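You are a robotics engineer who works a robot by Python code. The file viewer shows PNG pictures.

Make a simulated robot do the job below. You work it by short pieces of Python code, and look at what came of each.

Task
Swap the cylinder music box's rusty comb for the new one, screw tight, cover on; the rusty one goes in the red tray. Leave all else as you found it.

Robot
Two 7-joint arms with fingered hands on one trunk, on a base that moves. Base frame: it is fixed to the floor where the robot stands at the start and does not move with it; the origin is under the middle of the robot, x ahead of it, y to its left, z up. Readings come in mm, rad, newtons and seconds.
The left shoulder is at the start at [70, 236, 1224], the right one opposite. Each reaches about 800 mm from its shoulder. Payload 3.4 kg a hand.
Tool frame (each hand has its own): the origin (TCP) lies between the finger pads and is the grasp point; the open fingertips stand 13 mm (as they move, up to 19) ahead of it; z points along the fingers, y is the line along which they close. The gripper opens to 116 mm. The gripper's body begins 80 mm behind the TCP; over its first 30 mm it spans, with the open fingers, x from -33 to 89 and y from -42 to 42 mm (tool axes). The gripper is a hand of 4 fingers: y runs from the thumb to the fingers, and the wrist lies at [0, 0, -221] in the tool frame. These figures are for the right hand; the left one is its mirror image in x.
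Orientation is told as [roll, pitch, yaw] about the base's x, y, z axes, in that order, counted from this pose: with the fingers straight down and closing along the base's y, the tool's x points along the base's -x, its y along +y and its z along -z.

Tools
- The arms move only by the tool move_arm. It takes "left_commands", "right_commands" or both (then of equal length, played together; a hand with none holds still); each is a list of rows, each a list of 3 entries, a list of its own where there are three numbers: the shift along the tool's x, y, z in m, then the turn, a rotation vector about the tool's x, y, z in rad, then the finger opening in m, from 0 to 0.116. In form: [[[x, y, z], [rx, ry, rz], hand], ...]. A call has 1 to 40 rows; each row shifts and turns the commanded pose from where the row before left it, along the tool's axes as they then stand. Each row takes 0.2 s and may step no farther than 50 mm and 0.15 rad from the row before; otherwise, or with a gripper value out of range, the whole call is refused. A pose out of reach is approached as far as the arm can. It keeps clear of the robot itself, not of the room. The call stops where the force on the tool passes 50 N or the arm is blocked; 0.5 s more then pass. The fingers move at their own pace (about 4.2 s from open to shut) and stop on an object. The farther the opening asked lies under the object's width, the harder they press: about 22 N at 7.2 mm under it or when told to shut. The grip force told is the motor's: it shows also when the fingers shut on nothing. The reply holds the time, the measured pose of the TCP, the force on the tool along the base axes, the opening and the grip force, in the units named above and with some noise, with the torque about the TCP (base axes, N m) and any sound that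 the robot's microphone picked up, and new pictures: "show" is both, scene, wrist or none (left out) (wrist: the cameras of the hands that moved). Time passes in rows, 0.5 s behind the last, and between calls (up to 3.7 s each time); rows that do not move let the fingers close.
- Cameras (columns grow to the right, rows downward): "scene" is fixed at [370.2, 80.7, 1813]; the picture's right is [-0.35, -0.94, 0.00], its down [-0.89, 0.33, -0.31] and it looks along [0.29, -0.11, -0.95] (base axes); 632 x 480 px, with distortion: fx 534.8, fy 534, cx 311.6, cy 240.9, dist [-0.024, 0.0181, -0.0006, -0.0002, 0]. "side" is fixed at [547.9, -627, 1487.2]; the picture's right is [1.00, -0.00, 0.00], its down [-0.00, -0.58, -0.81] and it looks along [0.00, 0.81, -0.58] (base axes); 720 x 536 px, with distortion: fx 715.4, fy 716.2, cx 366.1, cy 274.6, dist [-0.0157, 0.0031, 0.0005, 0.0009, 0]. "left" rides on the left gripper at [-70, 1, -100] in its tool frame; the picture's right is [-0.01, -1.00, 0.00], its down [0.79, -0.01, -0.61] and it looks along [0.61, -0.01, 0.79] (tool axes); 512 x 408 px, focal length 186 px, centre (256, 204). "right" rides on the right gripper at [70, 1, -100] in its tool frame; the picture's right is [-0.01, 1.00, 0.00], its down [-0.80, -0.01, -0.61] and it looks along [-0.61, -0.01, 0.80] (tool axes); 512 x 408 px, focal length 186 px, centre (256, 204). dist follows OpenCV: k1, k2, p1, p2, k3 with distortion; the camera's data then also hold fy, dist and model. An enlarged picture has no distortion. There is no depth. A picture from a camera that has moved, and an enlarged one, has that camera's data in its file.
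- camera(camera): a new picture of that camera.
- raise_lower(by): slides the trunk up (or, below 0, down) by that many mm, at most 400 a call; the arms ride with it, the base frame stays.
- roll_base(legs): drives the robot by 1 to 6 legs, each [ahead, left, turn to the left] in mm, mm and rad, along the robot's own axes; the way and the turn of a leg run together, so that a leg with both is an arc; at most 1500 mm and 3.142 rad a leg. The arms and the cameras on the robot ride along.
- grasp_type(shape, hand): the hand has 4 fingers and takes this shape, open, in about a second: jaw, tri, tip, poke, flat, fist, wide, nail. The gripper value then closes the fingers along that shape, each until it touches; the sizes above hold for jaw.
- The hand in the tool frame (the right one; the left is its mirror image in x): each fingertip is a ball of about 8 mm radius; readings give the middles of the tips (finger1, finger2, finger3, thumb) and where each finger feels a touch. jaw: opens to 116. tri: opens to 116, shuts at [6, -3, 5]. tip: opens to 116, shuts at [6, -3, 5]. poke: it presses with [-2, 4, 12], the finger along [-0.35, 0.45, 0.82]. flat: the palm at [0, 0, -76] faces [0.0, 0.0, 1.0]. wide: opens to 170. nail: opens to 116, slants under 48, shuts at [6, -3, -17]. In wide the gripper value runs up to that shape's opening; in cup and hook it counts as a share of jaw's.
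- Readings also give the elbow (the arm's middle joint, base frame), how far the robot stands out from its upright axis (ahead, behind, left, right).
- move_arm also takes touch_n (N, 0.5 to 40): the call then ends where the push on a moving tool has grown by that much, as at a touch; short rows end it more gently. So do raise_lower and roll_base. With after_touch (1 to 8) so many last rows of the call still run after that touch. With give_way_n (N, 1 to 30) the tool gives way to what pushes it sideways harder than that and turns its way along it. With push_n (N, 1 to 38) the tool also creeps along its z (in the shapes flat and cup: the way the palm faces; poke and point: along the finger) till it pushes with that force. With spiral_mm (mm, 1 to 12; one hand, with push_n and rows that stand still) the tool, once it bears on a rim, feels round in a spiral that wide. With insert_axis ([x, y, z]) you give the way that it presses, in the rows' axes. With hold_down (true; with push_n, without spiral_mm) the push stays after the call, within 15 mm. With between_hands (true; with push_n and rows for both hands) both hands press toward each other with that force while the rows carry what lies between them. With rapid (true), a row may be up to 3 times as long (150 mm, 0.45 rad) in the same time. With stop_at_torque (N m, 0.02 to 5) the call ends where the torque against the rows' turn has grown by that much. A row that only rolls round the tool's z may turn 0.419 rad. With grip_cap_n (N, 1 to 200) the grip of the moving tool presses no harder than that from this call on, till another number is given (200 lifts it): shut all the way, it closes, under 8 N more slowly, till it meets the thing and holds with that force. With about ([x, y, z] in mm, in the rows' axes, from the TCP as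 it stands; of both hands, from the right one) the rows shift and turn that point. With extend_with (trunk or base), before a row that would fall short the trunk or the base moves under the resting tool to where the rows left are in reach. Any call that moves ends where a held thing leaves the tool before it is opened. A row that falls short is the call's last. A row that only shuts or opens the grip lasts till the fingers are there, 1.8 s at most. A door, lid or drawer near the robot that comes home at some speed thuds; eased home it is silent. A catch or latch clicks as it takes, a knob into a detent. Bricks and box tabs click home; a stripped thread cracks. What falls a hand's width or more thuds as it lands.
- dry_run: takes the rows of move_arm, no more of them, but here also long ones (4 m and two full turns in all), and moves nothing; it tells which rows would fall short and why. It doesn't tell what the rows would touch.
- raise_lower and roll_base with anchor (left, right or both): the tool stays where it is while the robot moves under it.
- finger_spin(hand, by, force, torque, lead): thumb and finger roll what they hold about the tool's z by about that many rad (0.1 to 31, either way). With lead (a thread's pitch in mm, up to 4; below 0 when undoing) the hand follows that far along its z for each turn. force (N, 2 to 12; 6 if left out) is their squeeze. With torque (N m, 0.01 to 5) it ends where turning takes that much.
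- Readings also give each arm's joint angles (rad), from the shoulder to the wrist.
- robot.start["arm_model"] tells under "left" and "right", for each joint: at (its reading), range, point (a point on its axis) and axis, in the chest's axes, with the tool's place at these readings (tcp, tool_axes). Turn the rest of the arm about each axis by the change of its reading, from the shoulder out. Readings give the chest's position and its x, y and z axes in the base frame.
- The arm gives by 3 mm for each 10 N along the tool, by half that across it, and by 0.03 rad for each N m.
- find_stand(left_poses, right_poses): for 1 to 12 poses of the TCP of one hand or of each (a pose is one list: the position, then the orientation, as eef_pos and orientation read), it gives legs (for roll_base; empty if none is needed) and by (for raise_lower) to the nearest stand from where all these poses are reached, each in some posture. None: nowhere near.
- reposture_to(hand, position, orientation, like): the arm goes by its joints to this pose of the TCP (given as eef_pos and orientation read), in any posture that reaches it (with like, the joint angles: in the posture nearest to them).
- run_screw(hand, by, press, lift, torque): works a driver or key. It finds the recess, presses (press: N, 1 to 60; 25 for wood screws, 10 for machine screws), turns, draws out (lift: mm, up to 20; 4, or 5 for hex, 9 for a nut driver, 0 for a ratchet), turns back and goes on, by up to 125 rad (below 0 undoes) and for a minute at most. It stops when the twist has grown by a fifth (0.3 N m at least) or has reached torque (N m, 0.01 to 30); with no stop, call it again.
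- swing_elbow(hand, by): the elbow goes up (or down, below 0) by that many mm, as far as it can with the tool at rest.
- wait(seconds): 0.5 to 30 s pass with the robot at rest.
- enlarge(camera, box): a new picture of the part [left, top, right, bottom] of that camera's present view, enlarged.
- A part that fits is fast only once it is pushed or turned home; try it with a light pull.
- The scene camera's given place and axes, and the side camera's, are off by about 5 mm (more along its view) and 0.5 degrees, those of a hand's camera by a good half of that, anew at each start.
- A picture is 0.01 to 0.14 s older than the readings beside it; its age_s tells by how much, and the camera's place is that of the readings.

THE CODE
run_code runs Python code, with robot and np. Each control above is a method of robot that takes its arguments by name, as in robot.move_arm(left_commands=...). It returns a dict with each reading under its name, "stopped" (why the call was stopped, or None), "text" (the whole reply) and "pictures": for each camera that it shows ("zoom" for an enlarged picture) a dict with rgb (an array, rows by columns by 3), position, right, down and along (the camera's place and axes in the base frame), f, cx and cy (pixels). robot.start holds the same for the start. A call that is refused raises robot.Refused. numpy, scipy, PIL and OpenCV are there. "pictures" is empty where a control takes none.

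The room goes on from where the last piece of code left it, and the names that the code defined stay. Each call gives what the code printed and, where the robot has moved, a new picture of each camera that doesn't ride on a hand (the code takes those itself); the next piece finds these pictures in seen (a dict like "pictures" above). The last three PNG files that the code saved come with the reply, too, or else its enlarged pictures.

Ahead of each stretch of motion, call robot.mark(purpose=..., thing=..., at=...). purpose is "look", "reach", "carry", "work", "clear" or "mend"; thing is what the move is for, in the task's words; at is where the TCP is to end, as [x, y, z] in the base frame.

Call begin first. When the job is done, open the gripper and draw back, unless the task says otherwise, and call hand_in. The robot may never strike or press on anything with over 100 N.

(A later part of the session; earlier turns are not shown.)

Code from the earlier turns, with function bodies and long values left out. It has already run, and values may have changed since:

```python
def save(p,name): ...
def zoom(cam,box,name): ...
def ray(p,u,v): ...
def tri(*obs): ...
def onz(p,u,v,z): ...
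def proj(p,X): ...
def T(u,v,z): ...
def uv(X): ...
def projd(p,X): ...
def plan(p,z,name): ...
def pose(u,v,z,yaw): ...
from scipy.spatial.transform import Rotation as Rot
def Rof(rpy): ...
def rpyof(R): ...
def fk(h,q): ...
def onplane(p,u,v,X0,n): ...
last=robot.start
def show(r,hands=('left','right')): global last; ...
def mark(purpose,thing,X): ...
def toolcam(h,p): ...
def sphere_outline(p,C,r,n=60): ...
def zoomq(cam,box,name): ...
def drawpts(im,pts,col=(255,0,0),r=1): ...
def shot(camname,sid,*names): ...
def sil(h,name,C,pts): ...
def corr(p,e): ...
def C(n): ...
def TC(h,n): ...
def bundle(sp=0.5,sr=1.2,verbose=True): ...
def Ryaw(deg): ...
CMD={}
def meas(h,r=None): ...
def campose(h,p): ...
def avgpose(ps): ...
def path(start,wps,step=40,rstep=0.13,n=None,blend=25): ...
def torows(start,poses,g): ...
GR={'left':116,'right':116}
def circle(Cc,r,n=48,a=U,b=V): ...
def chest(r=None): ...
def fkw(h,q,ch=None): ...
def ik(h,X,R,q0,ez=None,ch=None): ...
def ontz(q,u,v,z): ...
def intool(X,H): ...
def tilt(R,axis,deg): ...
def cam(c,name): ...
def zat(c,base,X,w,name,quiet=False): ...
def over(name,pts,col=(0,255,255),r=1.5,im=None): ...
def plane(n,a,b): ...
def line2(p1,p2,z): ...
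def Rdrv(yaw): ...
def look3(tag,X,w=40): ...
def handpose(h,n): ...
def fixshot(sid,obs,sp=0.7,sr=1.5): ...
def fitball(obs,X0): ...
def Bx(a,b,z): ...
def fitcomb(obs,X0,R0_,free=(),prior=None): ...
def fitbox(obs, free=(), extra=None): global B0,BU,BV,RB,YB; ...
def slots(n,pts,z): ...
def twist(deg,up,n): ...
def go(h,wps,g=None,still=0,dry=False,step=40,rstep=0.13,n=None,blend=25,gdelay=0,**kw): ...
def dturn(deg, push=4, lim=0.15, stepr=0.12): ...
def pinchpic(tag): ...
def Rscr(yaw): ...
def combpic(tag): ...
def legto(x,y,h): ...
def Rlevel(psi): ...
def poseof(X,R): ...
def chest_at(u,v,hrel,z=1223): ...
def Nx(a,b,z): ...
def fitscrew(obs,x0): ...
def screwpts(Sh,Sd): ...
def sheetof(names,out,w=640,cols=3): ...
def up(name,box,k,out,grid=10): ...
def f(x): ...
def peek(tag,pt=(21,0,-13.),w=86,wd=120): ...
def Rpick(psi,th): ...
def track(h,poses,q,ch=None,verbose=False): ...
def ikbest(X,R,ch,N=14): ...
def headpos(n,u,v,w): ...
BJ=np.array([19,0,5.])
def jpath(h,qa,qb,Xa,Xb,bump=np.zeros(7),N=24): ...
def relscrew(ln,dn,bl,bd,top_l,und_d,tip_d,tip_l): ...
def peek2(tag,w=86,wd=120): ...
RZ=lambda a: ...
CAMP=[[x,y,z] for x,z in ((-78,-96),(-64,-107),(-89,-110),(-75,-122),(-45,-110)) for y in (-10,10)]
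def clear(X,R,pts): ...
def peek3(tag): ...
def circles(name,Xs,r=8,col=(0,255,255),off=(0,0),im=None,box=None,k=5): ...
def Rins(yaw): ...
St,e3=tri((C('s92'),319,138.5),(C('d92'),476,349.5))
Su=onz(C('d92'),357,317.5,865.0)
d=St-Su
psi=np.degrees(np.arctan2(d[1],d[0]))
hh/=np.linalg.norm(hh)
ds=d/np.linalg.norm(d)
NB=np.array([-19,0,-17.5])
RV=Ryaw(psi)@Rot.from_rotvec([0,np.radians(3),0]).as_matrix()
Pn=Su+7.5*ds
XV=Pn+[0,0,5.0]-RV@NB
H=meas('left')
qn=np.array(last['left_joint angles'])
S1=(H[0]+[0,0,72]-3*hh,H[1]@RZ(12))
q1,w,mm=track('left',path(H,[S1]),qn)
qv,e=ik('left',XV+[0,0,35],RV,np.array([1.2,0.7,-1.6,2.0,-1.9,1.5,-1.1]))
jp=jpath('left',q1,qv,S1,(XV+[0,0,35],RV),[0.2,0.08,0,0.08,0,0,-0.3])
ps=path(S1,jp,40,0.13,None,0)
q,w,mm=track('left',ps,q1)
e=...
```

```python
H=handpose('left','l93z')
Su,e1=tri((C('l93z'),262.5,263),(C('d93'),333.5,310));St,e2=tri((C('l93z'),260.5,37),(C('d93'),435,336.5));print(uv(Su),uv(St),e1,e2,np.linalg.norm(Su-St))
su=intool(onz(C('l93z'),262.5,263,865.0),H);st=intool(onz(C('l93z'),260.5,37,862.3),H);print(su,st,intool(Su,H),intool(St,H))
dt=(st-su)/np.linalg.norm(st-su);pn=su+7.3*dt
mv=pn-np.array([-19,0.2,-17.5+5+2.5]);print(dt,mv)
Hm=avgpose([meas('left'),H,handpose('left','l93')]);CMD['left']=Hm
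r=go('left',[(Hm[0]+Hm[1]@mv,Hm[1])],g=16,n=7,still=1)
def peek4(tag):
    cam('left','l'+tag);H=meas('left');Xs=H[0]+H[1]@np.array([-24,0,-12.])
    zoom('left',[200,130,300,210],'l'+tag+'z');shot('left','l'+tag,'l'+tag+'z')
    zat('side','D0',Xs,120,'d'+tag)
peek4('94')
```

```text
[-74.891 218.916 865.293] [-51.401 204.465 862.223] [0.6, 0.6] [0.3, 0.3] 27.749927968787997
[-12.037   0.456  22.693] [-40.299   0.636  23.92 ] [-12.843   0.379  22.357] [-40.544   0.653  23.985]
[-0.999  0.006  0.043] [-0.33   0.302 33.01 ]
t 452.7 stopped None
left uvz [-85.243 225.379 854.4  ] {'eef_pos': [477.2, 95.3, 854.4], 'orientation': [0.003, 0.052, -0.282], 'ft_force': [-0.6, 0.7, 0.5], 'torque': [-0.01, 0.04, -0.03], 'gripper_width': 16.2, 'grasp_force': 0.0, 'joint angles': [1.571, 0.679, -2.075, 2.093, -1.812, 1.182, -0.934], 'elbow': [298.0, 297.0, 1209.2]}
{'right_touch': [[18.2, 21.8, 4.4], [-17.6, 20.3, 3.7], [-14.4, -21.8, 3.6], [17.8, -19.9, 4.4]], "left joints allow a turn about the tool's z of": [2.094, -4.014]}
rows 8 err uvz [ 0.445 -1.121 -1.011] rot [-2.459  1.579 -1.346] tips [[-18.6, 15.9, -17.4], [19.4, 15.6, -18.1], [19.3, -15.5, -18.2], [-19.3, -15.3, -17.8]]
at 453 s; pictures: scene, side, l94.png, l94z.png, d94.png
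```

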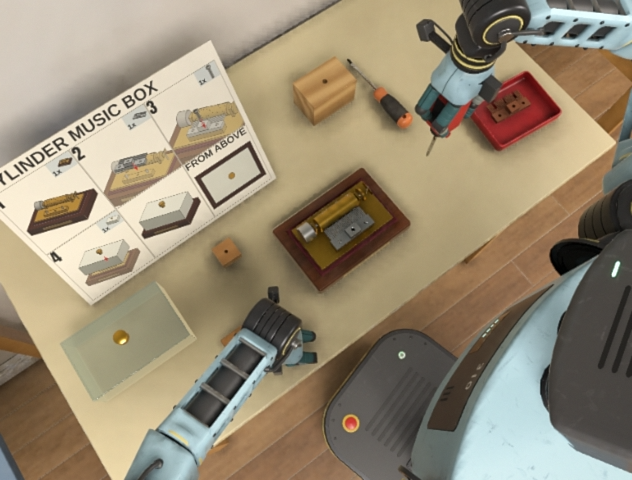

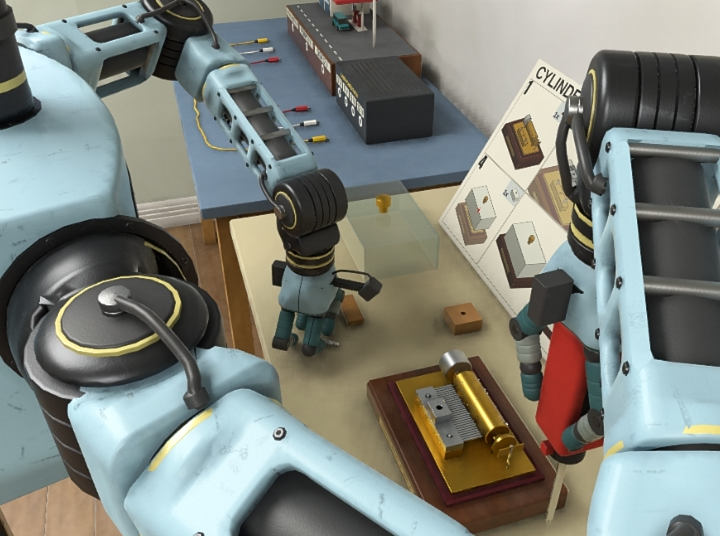

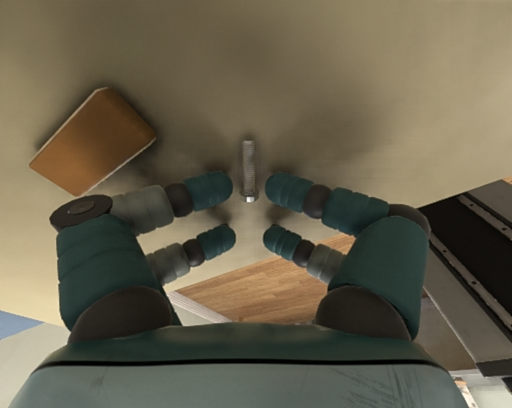

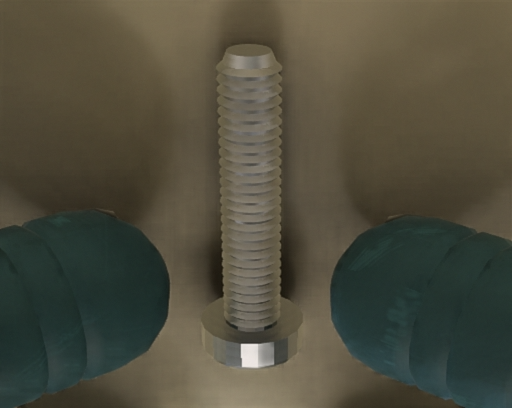

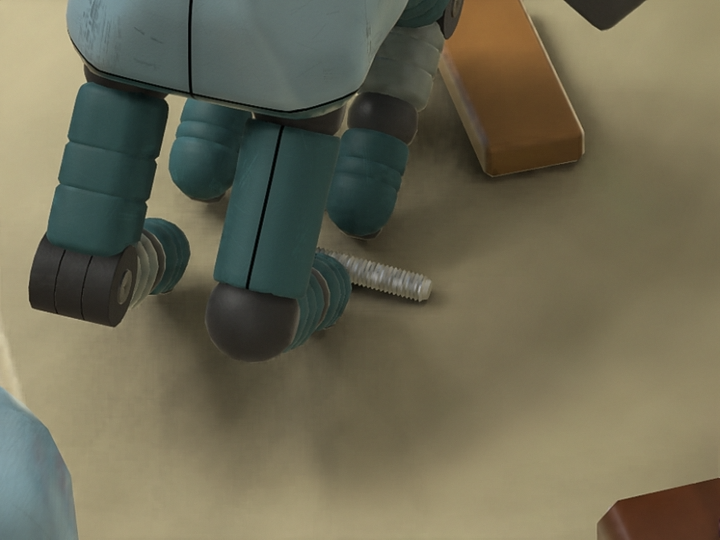

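```python
q=TC('left','l94z');print(ontz(q,252,320,-11.8),ontz(q,249,51,-10.5))
rows=[[[0,0,0.0007],[0,0,0],0.016]]*2+[[[0,0,0],[0,0,0],0.016]]*4+[[[0,0,0],[0,0,0],0.0]]*6
r=robot.move_arm(left_commands=rows,push_n=4,grip_cap_n=200);GR['left']=0;show(r,['left']);print(r['left_fingertips'])
peek4('95')
```

```text
[-12.236   0.35  -11.8  ] [-40.256   0.474 -10.5  ]
t 455.8 stopped None
left uvz [-84.814 226.504 852.8  ] {'eef_pos': [477.3, 96.5, 852.8], 'orientation': [0.005, 0.048, -0.283], 'ft_force': [-0.1, -1.1, 4.1], 'torque': [-0.03, -0.01, -0.02], 'gripper_width': 0.1, 'grasp_force': 5.5, 'joint angles': [1.566, 0.677, -2.077, 2.087, -1.819, 1.176, -0.935], 'elbow': [300.9, 290.9, 1209.0]}
{'left_mean force': [0.08, -0.15, 4.25], 'left_touch': [[-18.0, 1.5, -14.9], None, None, [-17.6, -1.8, -15.5]], 'right_mean force': [0.13, 0.06, -3.09], 'right_touch': [[17.6, 22.3, 3.9], [-18.1, 20.4, 3.8], [-14.4, -21.8, 3.6], [18.0, -20.6, 3.6]], "left joints allow a turn about the tool's z of": [2.094, -4.014]}
[[-18.9, 6.2, -18.0], [19.6, 6.5, -18.3], [18.7, -6.2, -17.2], [-18.8, -6.1, -18.9]]
at 456 s; pictures: scene, side, l95.png, l95z.png, d95.png
```

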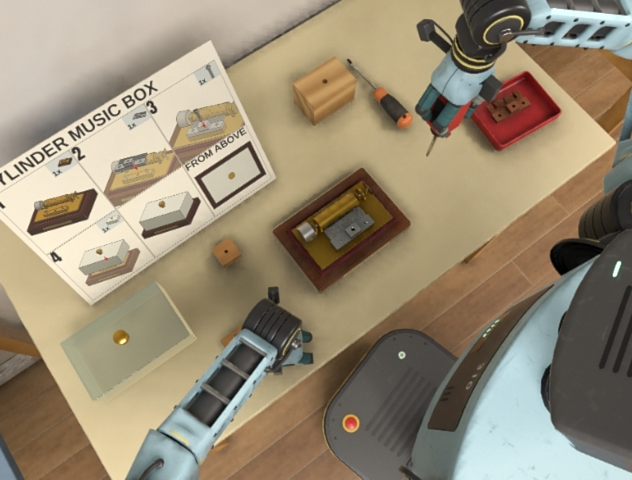

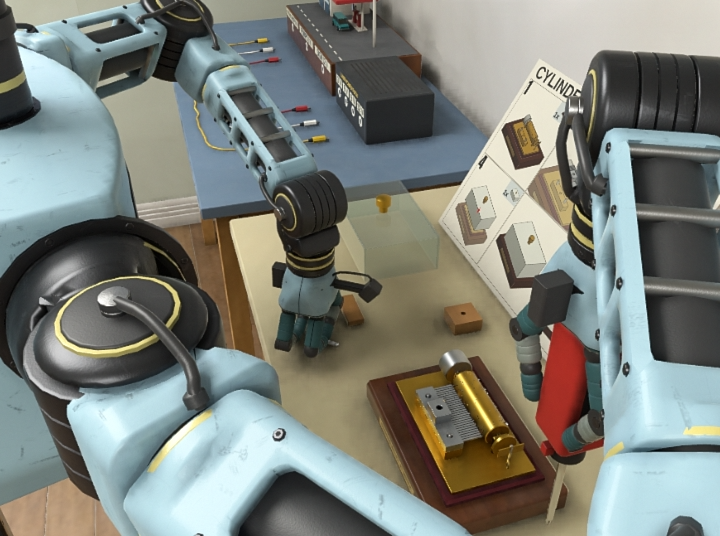

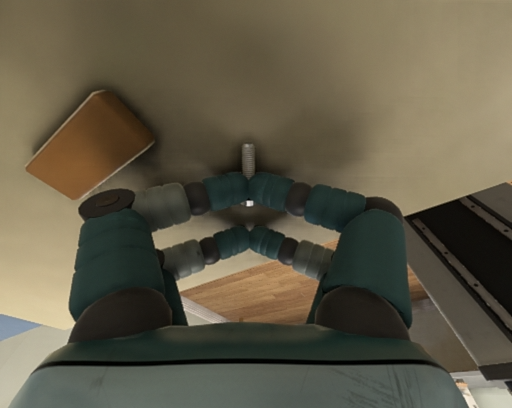

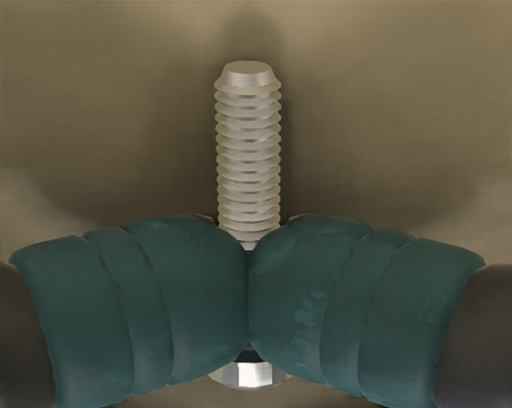

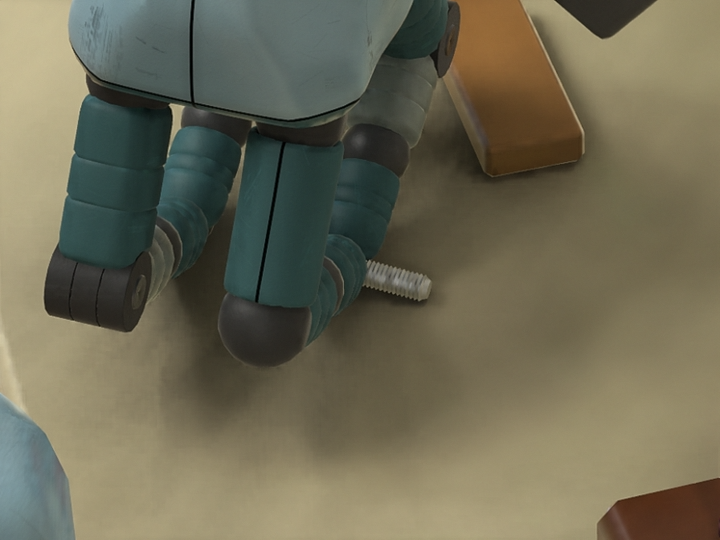

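```python
r=robot.wait(seconds=1.5);show(r,['left']);print(r['left_fingertips'])
zoom('left',[207,150,293,219],'l96z');shot('left','l96','l96z')
up('l96z',(130,60,370,340),4,'o1.png')
```

```text
t 457.3 stopped None
left uvz [-84.814 226.504 852.8  ] {'eef_pos': [477.3, 96.5, 852.8], 'orientation': [0.005, 0.048, -0.283], 'ft_force': [0.3, -0.1, 3.4], 'torque': [-0.04, -0.05, -0.02], 'gripper_width': 0.1, 'grasp_force': 5.4, 'joint angles': [1.566, 0.677, -2.077, 2.087, -1.819, 1.176, -0.935], 'elbow': [300.9, 290.9, 1209.0]}
{'left_mean force': [0.56, -0.93, 3.42], 'left_touch': [[-18.2, 1.5, -15.1], None, None, [-17.9, -1.7, -14.6]], 'right_mean force': [-0.13, 0.03, -3.12], 'right_touch': [[17.9, 21.9, 3.6], [-18.0, 18.9, 3.9], [-14.9, -22.0, 4.4], [18.8, -19.6, 4.1]]}
[[-18.9, 6.2, -18.0], [19.6, 6.5, -18.3], [18.7, -6.2, -17.2], [-18.8, -6.1, -18.9]]
at 457 s; pictures: scene, side, l96z.png, o1.png
```

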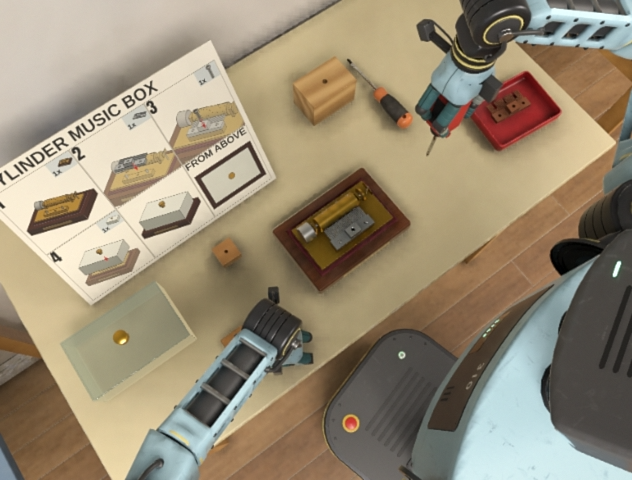

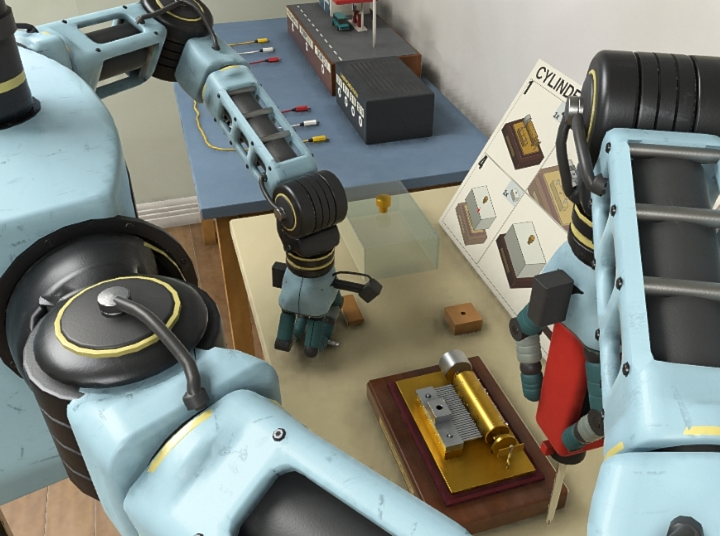

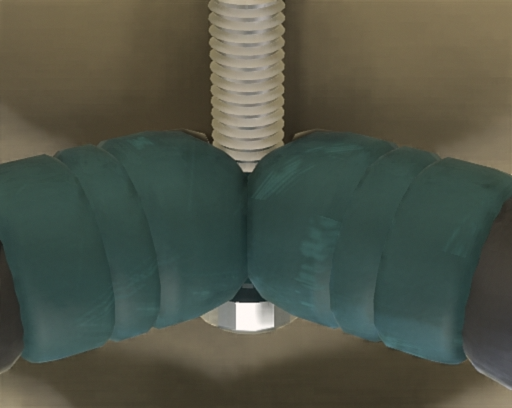

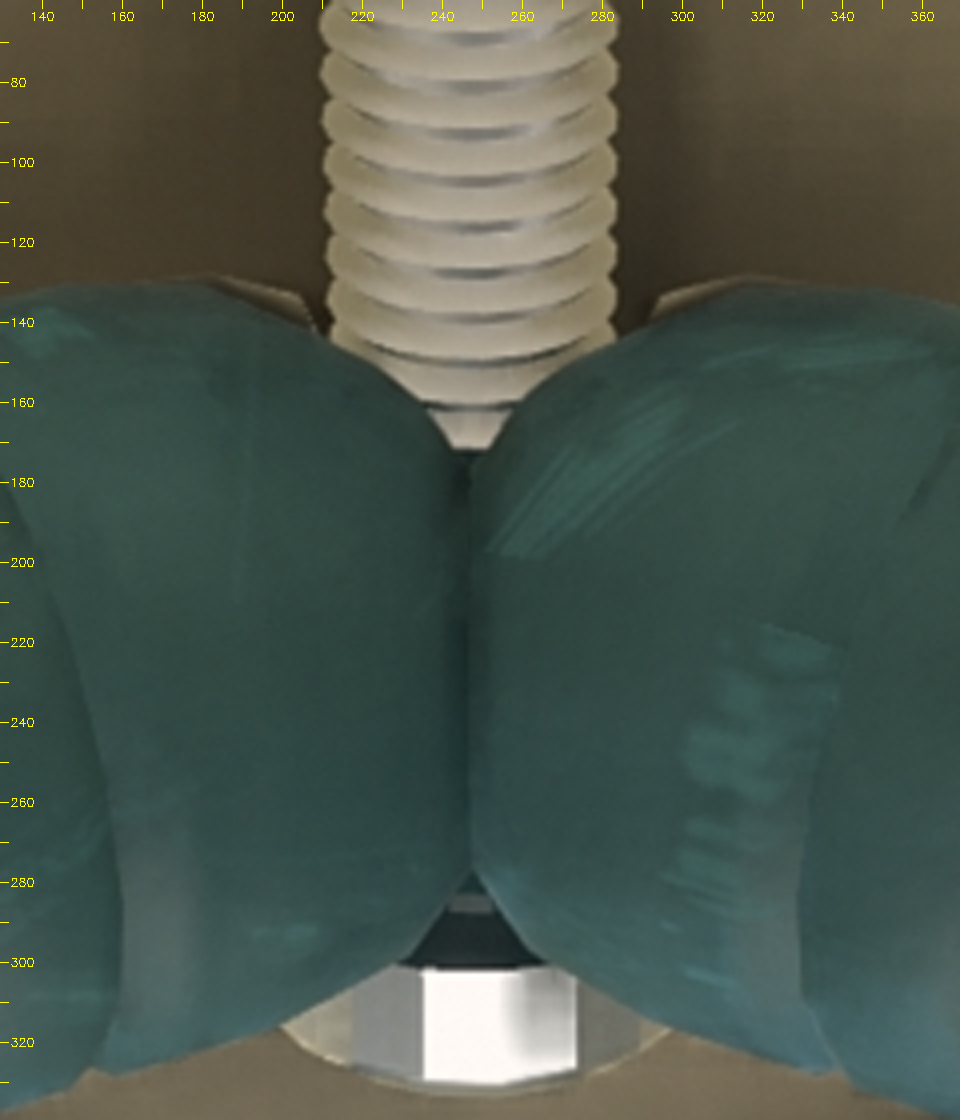

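```python
rows=[[[0,0,0],[0,0,0],0.0]]*5
r=robot.move_arm(left_commands=rows,push_n=10);show(r,['left']);print(r['left_fingertips'])
zoom('left',[207,150,293,219],'l97z');shot('left','l97','l97z')
up('l97z',(130,60,370,340),4,'o1.png')
```

```text
t 458.5 stopped None
left uvz [-85.46  226.066 851.1  ] {'eef_pos': [476.8, 95.9, 851.1], 'orientation': [0.005, 0.043, -0.282], 'ft_force': [0.1, -0.8, 9.5], 'torque': [-0.08, -0.17, 0.0], 'gripper_width': 0.1, 'grasp_force': 5.3, 'joint angles': [1.564, 0.679, -2.077, 2.087, -1.824, 1.171, -0.934], 'elbow': [298.3, 292.7, 1210.9]}
{'left_mean force': [-0.06, -0.45, 7.81], 'left_touch': [[-18.6, 1.9, -14.9], None, None, [-18.9, -2.4, -14.5]], 'right_mean force': [0.21, 0.14, -3.12], 'right_touch': [[17.5, 21.6, 3.6], [-17.5, 18.7, 3.3], [-14.7, -21.4, 3.7], [19.5, -19.9, 3.3]], "left joints allow a turn about the tool's z of": [2.094, -4.014]}
[[-19.6, 6.8, -19.2], [19.6, 6.5, -18.3], [18.7, -6.2, -17.2], [-19.2, -5.2, -19.7]]
at 459 s; pictures: scene, side, l97z.png, o1.png
```

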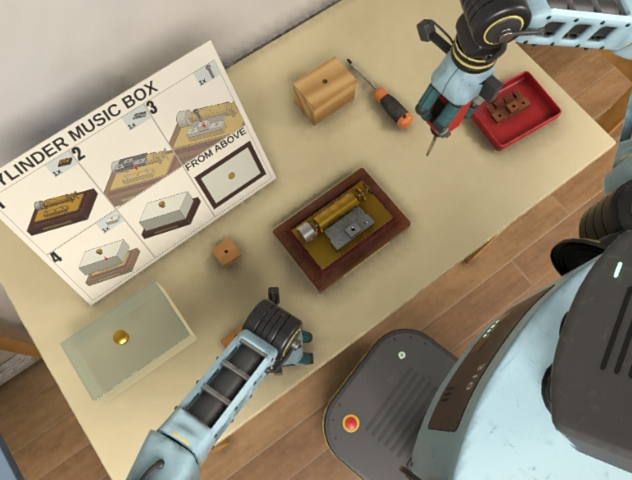

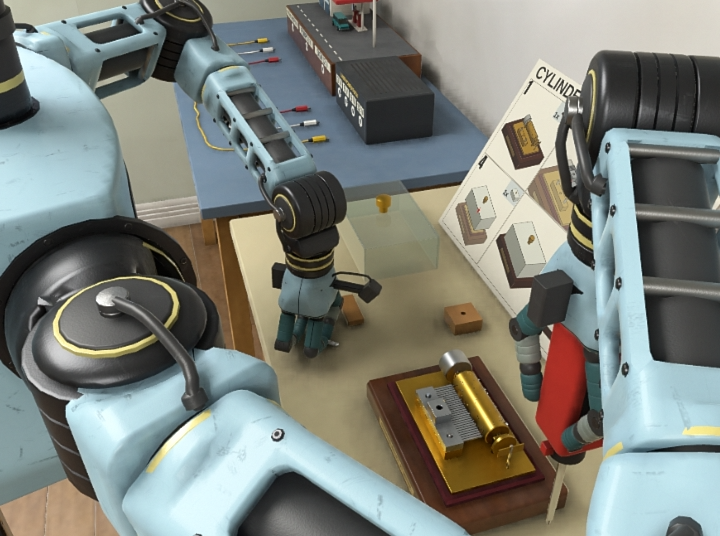

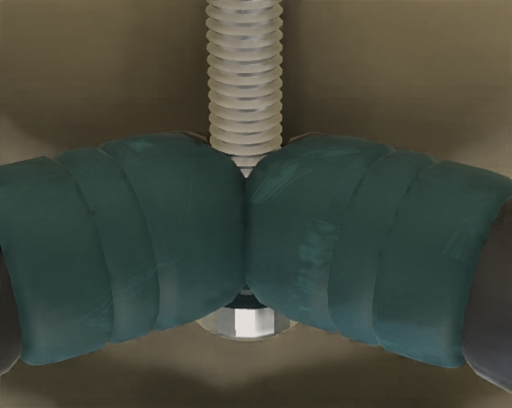

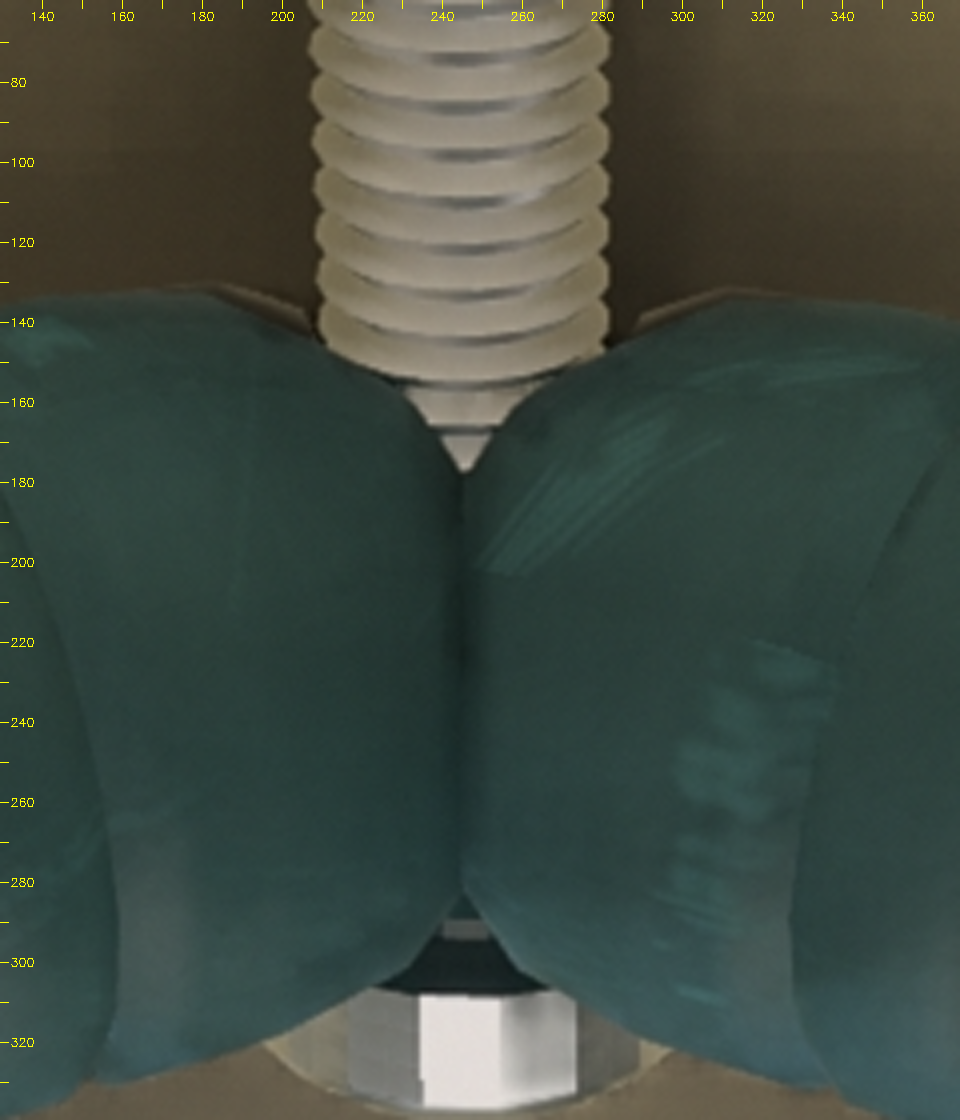

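```python
rows=[[[0,0,0],[0,0,0],0.004]]*1+[[[0,0,0],[0,0,0],0.0]]*6
r=robot.move_arm(left_commands=rows,push_n=14,grip_cap_n=40);show(r,['left']);print(r['left_fingertips'])
zoom('left',[207,150,293,219],'l98z');shot('left','l98','l98z')
up('l98z',(130,60,370,340),4,'o1.png')
```

```text
t 461.0 stopped None
left uvz [-85.237 227.563 848.7  ] {'eef_pos': [476.6, 97.4, 848.7], 'orientation': [0.002, 0.04, -0.28], 'ft_force': [-0.1, 1.7, 14.1], 'torque': [-0.07, -0.26, -0.05], 'gripper_width': 2.9, 'grasp_force': 5.0, 'joint angles': [1.557, 0.679, -2.079, 2.084, -1.831, 1.166, -0.934], 'elbow': [298.6, 292.1, 1208.9]}
{'left_mean force': [-0.4, 0.31, 11.69], 'left_touch': [[-20.4, 3.1, -15.4], None, None, [-21.6, -2.9, -13.8]], 'right_mean force': [-0.13, 0.01, -3.35], 'right_touch': [[17.7, 22.3, 3.4], [-18.0, 19.3, 4.2], [-15.1, -21.5, 3.2], [19.3, -20.4, 4.3]], "left joints allow a turn about the tool's z of": [2.094, -4.014]}
[[-19.2, 7.8, -20.6], [18.9, 6.2, -19.2], [19.1, -7.4, -19.5], [-18.9, -6.8, -20.7]]
at 461 s; pictures: scene, side, l98z.png, o1.png
```

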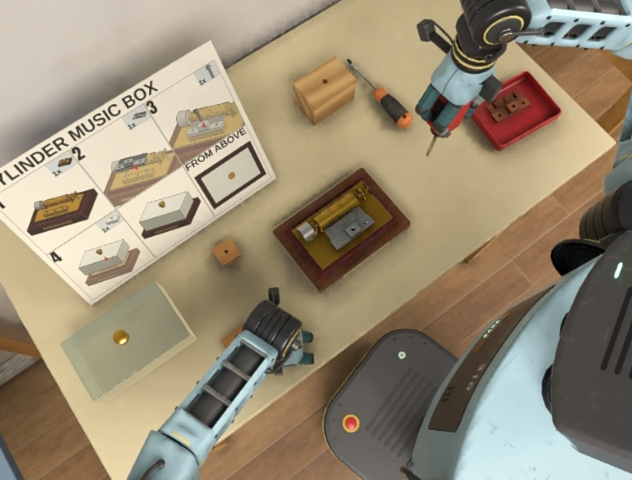

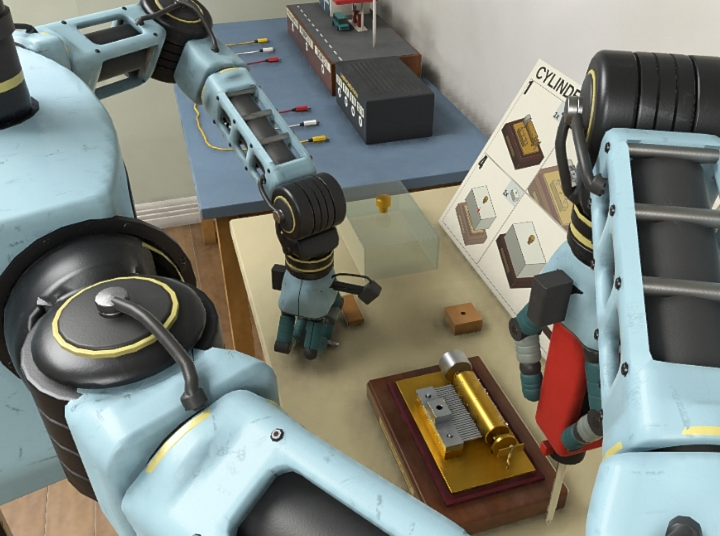

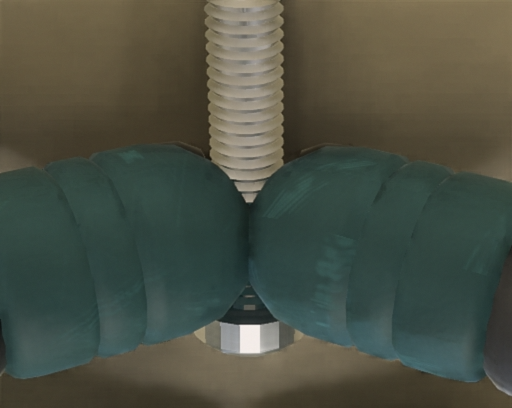

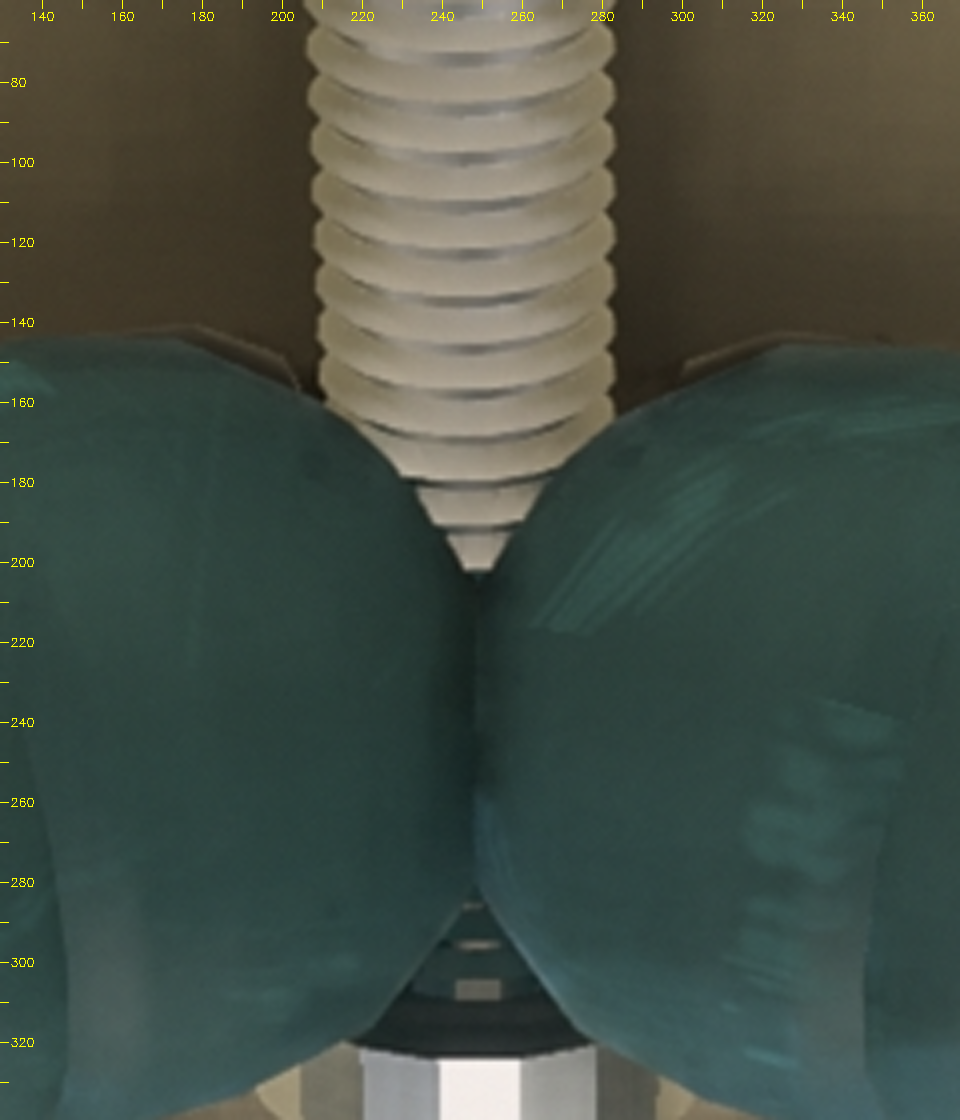

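```python
H=meas('left');CMD['left']=H
X3=H[0]+np.array([0,0,68.])
ps=[(H[0]+[0,0,z],H[1]) for z in (2.5,5,7,9,14,26,44,59,68)]
mark('mend','screw',X3)
r=robot.move_arm(left_commands=torows(H,ps,[0,14,14,14,14,14,14,14,14]),grip_cap_n=200);show(r,['left']);CMD['left']=ps[-1]
r=robot.grasp_type(shape='jaw',hand='left');show(r,['left']);GR['left']=116
cam('left','l99');zat('left','l99',Pn,86,'l99z');zat('side','D0',Pn+[0,0,5],120,'d99')
```

```text
t 463.4 stopped None
left uvz [-85.969 226.109 913.3  ] {'eef_pos': [476.3, 95.8, 913.3], 'orientation': [0.003, 0.051, -0.282], 'ft_force': [-0.5, -1.2, -0.2], 'torque': [-0.01, 0.02, 0.04], 'gripper_width': 13.7, 'grasp_force': 0.0, 'joint angles': [1.676, 0.738, -1.986, 2.182, -1.682, 1.286, -0.955], 'elbow': [283.2, 297.7, 1232.9]}
{'right_touch': [[17.7, 21.8, 4.3], [-18.1, 18.8, 3.9], [-14.8, -21.8, 4.0], [19.1, -20.5, 4.2]], "left joints allow a turn about the tool's z of": [1.92, -4.014]}
t 464.3 stopped None
left uvz [-86.065 226.136 913.   ] {'eef_pos': [476.2, 95.8, 913.0], 'orientation': [0.003, 0.051, -0.282], 'ft_force': [0.4, -0.4, 0.7], 'torque': [-0.01, 0.01, 0.04], 'gripper_width': 114.7, 'grasp_force': 0.1, 'joint angles': [1.676, 0.738, -1.986, 2.18, -1.682, 1.286, -0.955], 'elbow': [283.2, 297.7, 1232.9]}
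{'right_touch': [[18.4, 22.1, 4.4], [-17.7, 19.6, 4.1], [-15.3, -21.6, 4.3], [19.0, -20.4, 4.2]]}
at 464 s; pictures: scene, side, l99.png, l99z.png, d99.png
```

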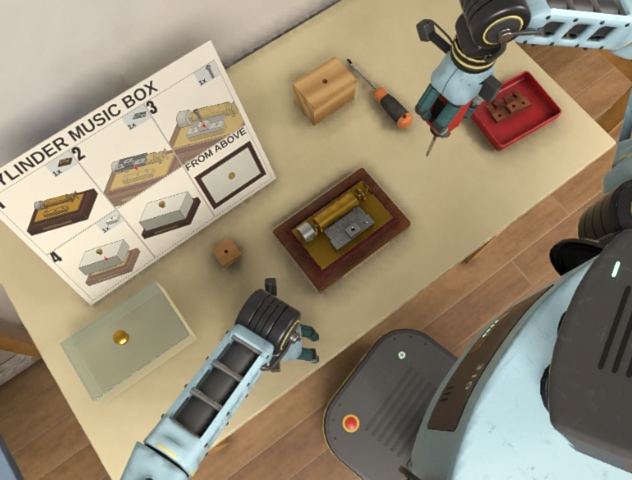

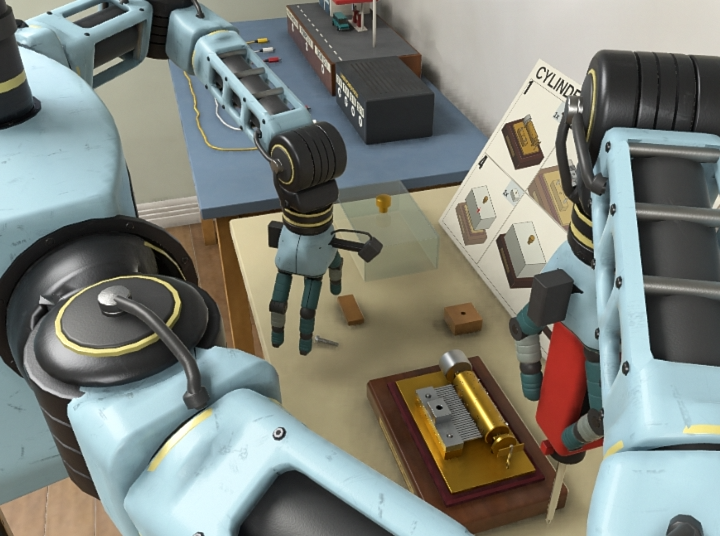

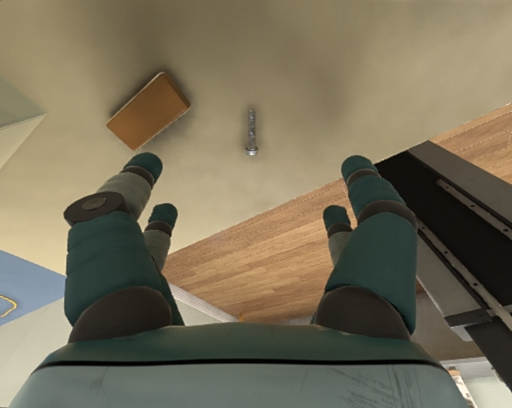

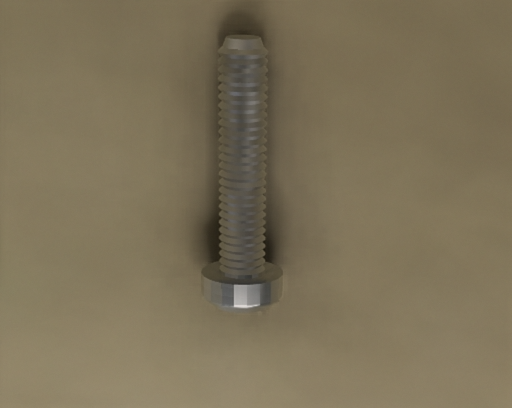

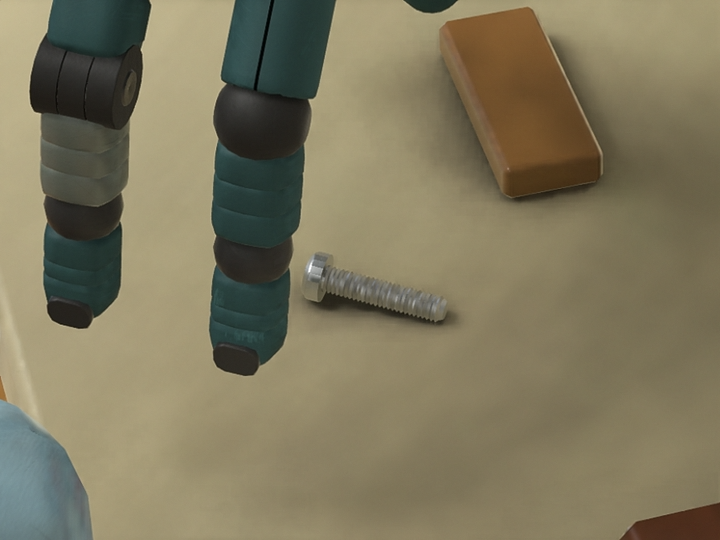

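```python
Su=onz(C('d99'),328,279,865.0);St=onz(C('d99'),446,310,862.3);print(uv(Su),uv(St))
d=St-Su;psi=np.degrees(np.arctan2(d[1],d[0]));print('psi',psi)
hh=d.copy();hh[2]=0;hh/=np.linalg.norm(hh);hl=np.cross([0,0,1],hh);ds=d/np.linalg.norm(d)
Hc=Su-1.55*ds
RP=Rpick(psi,78.5);XP=Hc+np.array([0,0,0.9])-RP@BJ
Xh=XP-1*hh+[0,0,12]
CMD['left']=meas('left');qn=np.array(last['left_joint angles'])
qt,e=ik('left',Xh+[0,0,10],RP,np.array([0.3,1.3,-1.35,2.15,-2.0,-0.45,-2.0]));print(qt,e)
jp=jpath('left',qn,qt,CMD['left'],(Xh+[0,0,10],RP),[0.16,0.1,0,0.08,0,0,0])+[(Xh,RP)]
ps=path(CMD['left'],jp,20,0.085,None,0);cl=[]
for i,(X,R) in enumerate(ps):
    y=max(116-5*max(i-2,0),20)/2+16
    HP=[[x,s*y,13] for x in (27,-27) for s in (1,-1)]+[[x,s*72,-35] for x in (29,-29) for s in (1,-1)]
    cl.append(clear(X,R,HP));print(uv(X).round(),round(cl[-1]),end=' | ')
q,w,mm=track('left',ps,qn);print(q,w,mm)
ok=go('left',jp,g=16,dry=True,blend=0,step=20,rstep=0.085)
```

```text
[-74.513 219.212 865.   ] [-51.327 204.772 862.3  ]
psi -15.812377258300907
[ 0.239  1.334 -1.331  2.228 -1.776 -0.493 -2.229] 0.0005544697987036912
[-86. 222. 913.] 38 | [-85. 214. 912.] 35 | [-84. 202. 912.] 30 | [-82. 191. 913.] 26 | [-79. 180. 915.] 23 | [-77. 170. 918.] 23 | [-74. 160. 921.] 23 | [-70. 152. 925.] 25 | [-67. 145. 930.] 28 | [-63. 140. 934.] 32 | [-59. 136. 939.] 36 | [-55. 135. 943.] 40 | [-51. 135. 947.] 45 | [-47. 137. 949.] 49 | [-44. 142. 951.] 51 | [-43. 150. 950.] 52 | [-43. 160. 947.] 51 | [-46. 172. 942.] 48 | [-52. 186. 934.] 42 | [-60. 201. 924.] 33 | [-71. 215. 913.] 24 | [-78. 221. 905.] 16 | [-78. 221. 898.] 9 | [ 0.208  1.306 -1.31   2.192 -1.815 -0.495 -2.204] 0.0028127995342083745 0.22864947379510703
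23 every row is in reach
left fingertips at the last pose, as now bent (base frame): [[512.0, 153.0, 914.0], [504.0, 155.0, 877.0], [470.0, 34.0, 877.0], [477.0, 29.0, 914.0]]
at 464 s; pictures: scene, side
```

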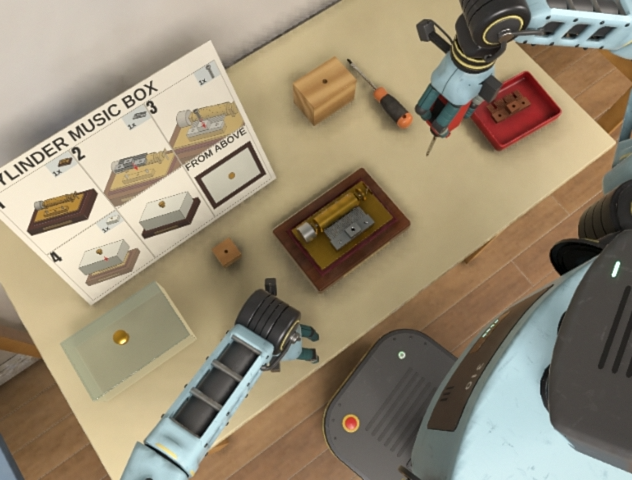

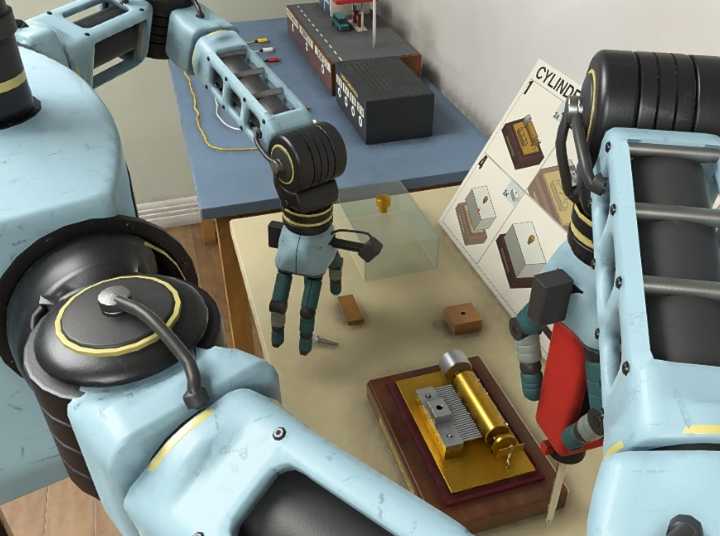

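```python
X0=CMD['left'][0];N=len(jp)-1
jp2=[]
for i,(X,R) in enumerate(jp[:-1]):
    L=X0+(jp[-2][0]-X0)*(i+1)/N;jp2.append((L+(X-L)*[0.4,0.4,0.9],R))
jp2.append(jp[-1])
ps=path(CMD['left'],jp2,20,0.08,None,0)
q,w,mm=track('left',ps,qn);print(q,w,mm)
if w<1 and go('left',jp2,g=16,dry=True,blend=0,step=20,rstep=0.08):
    mark('mend','screw',XP)
    r=go('left',jp2,g=16,blend=0,step=20,rstep=0.08,still=2)
    peek2('100')
    up('l100z',(80,130,440,370),4,'o1.png',10)
    up('d100',(270,165,490,385),5,'o2.png',10)
```

```text
[-0.741  0.321  0.015  2.228 -1.571  0.641 -2.992] 12.106545651561378 0.010000000000000231
at 464 s; pictures: none, as the robot has not moved
```

```python
mark('mend','screw',XP)
r=go('left',jp,g=16,blend=0,step=20,rstep=0.085,still=2)
peek2('100')
up('l100z',(80,130,440,370),4,'o1.png',10)
up('d100',(270,165,490,385),5,'o2.png',10)
```

```text
t 469.6 stopped None
left uvz [-76.407 221.371 897.   ] {'eef_pos': [486.8, 93.9, 897.0], 'orientation': [-0.021, -1.37, -0.258], 'ft_force': [0.7, -0.6, 0.0], 'torque': [0.01, -0.02, -0.03], 'gripper_width': 15.2, 'grasp_force': 0.0, 'joint angles': [-0.119, 1.264, -0.956, 2.183, -1.957, -0.408, -2.112], 'elbow': [52.2, 264.3, 1119.0]}
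{'left_mean force': [-0.21, -0.12, -0.17], 'right_mean force': [0.32, -0.21, -2.89], 'right_touch': [[17.7, 22.4, 4.3], [-17.5, 19.3, 4.0], [-14.9, -22.3, 4.2], [18.6, -20.3, 3.5]], "left joints allow a turn about the tool's z of": [1.571, -5.236]}
rows 25 err uvz [ 1.208  0.228 -0.668] rot [-4.017  1.185 -2.6  ] tips [[-18.8, 16.1, 4.6], [18.8, 15.8, 5.3], [18.4, -15.8, 4.4], [-19.1, -16.6, 5.4]]
at 470 s; pictures: scene, side, d100.png, o1.png, o2.png
```

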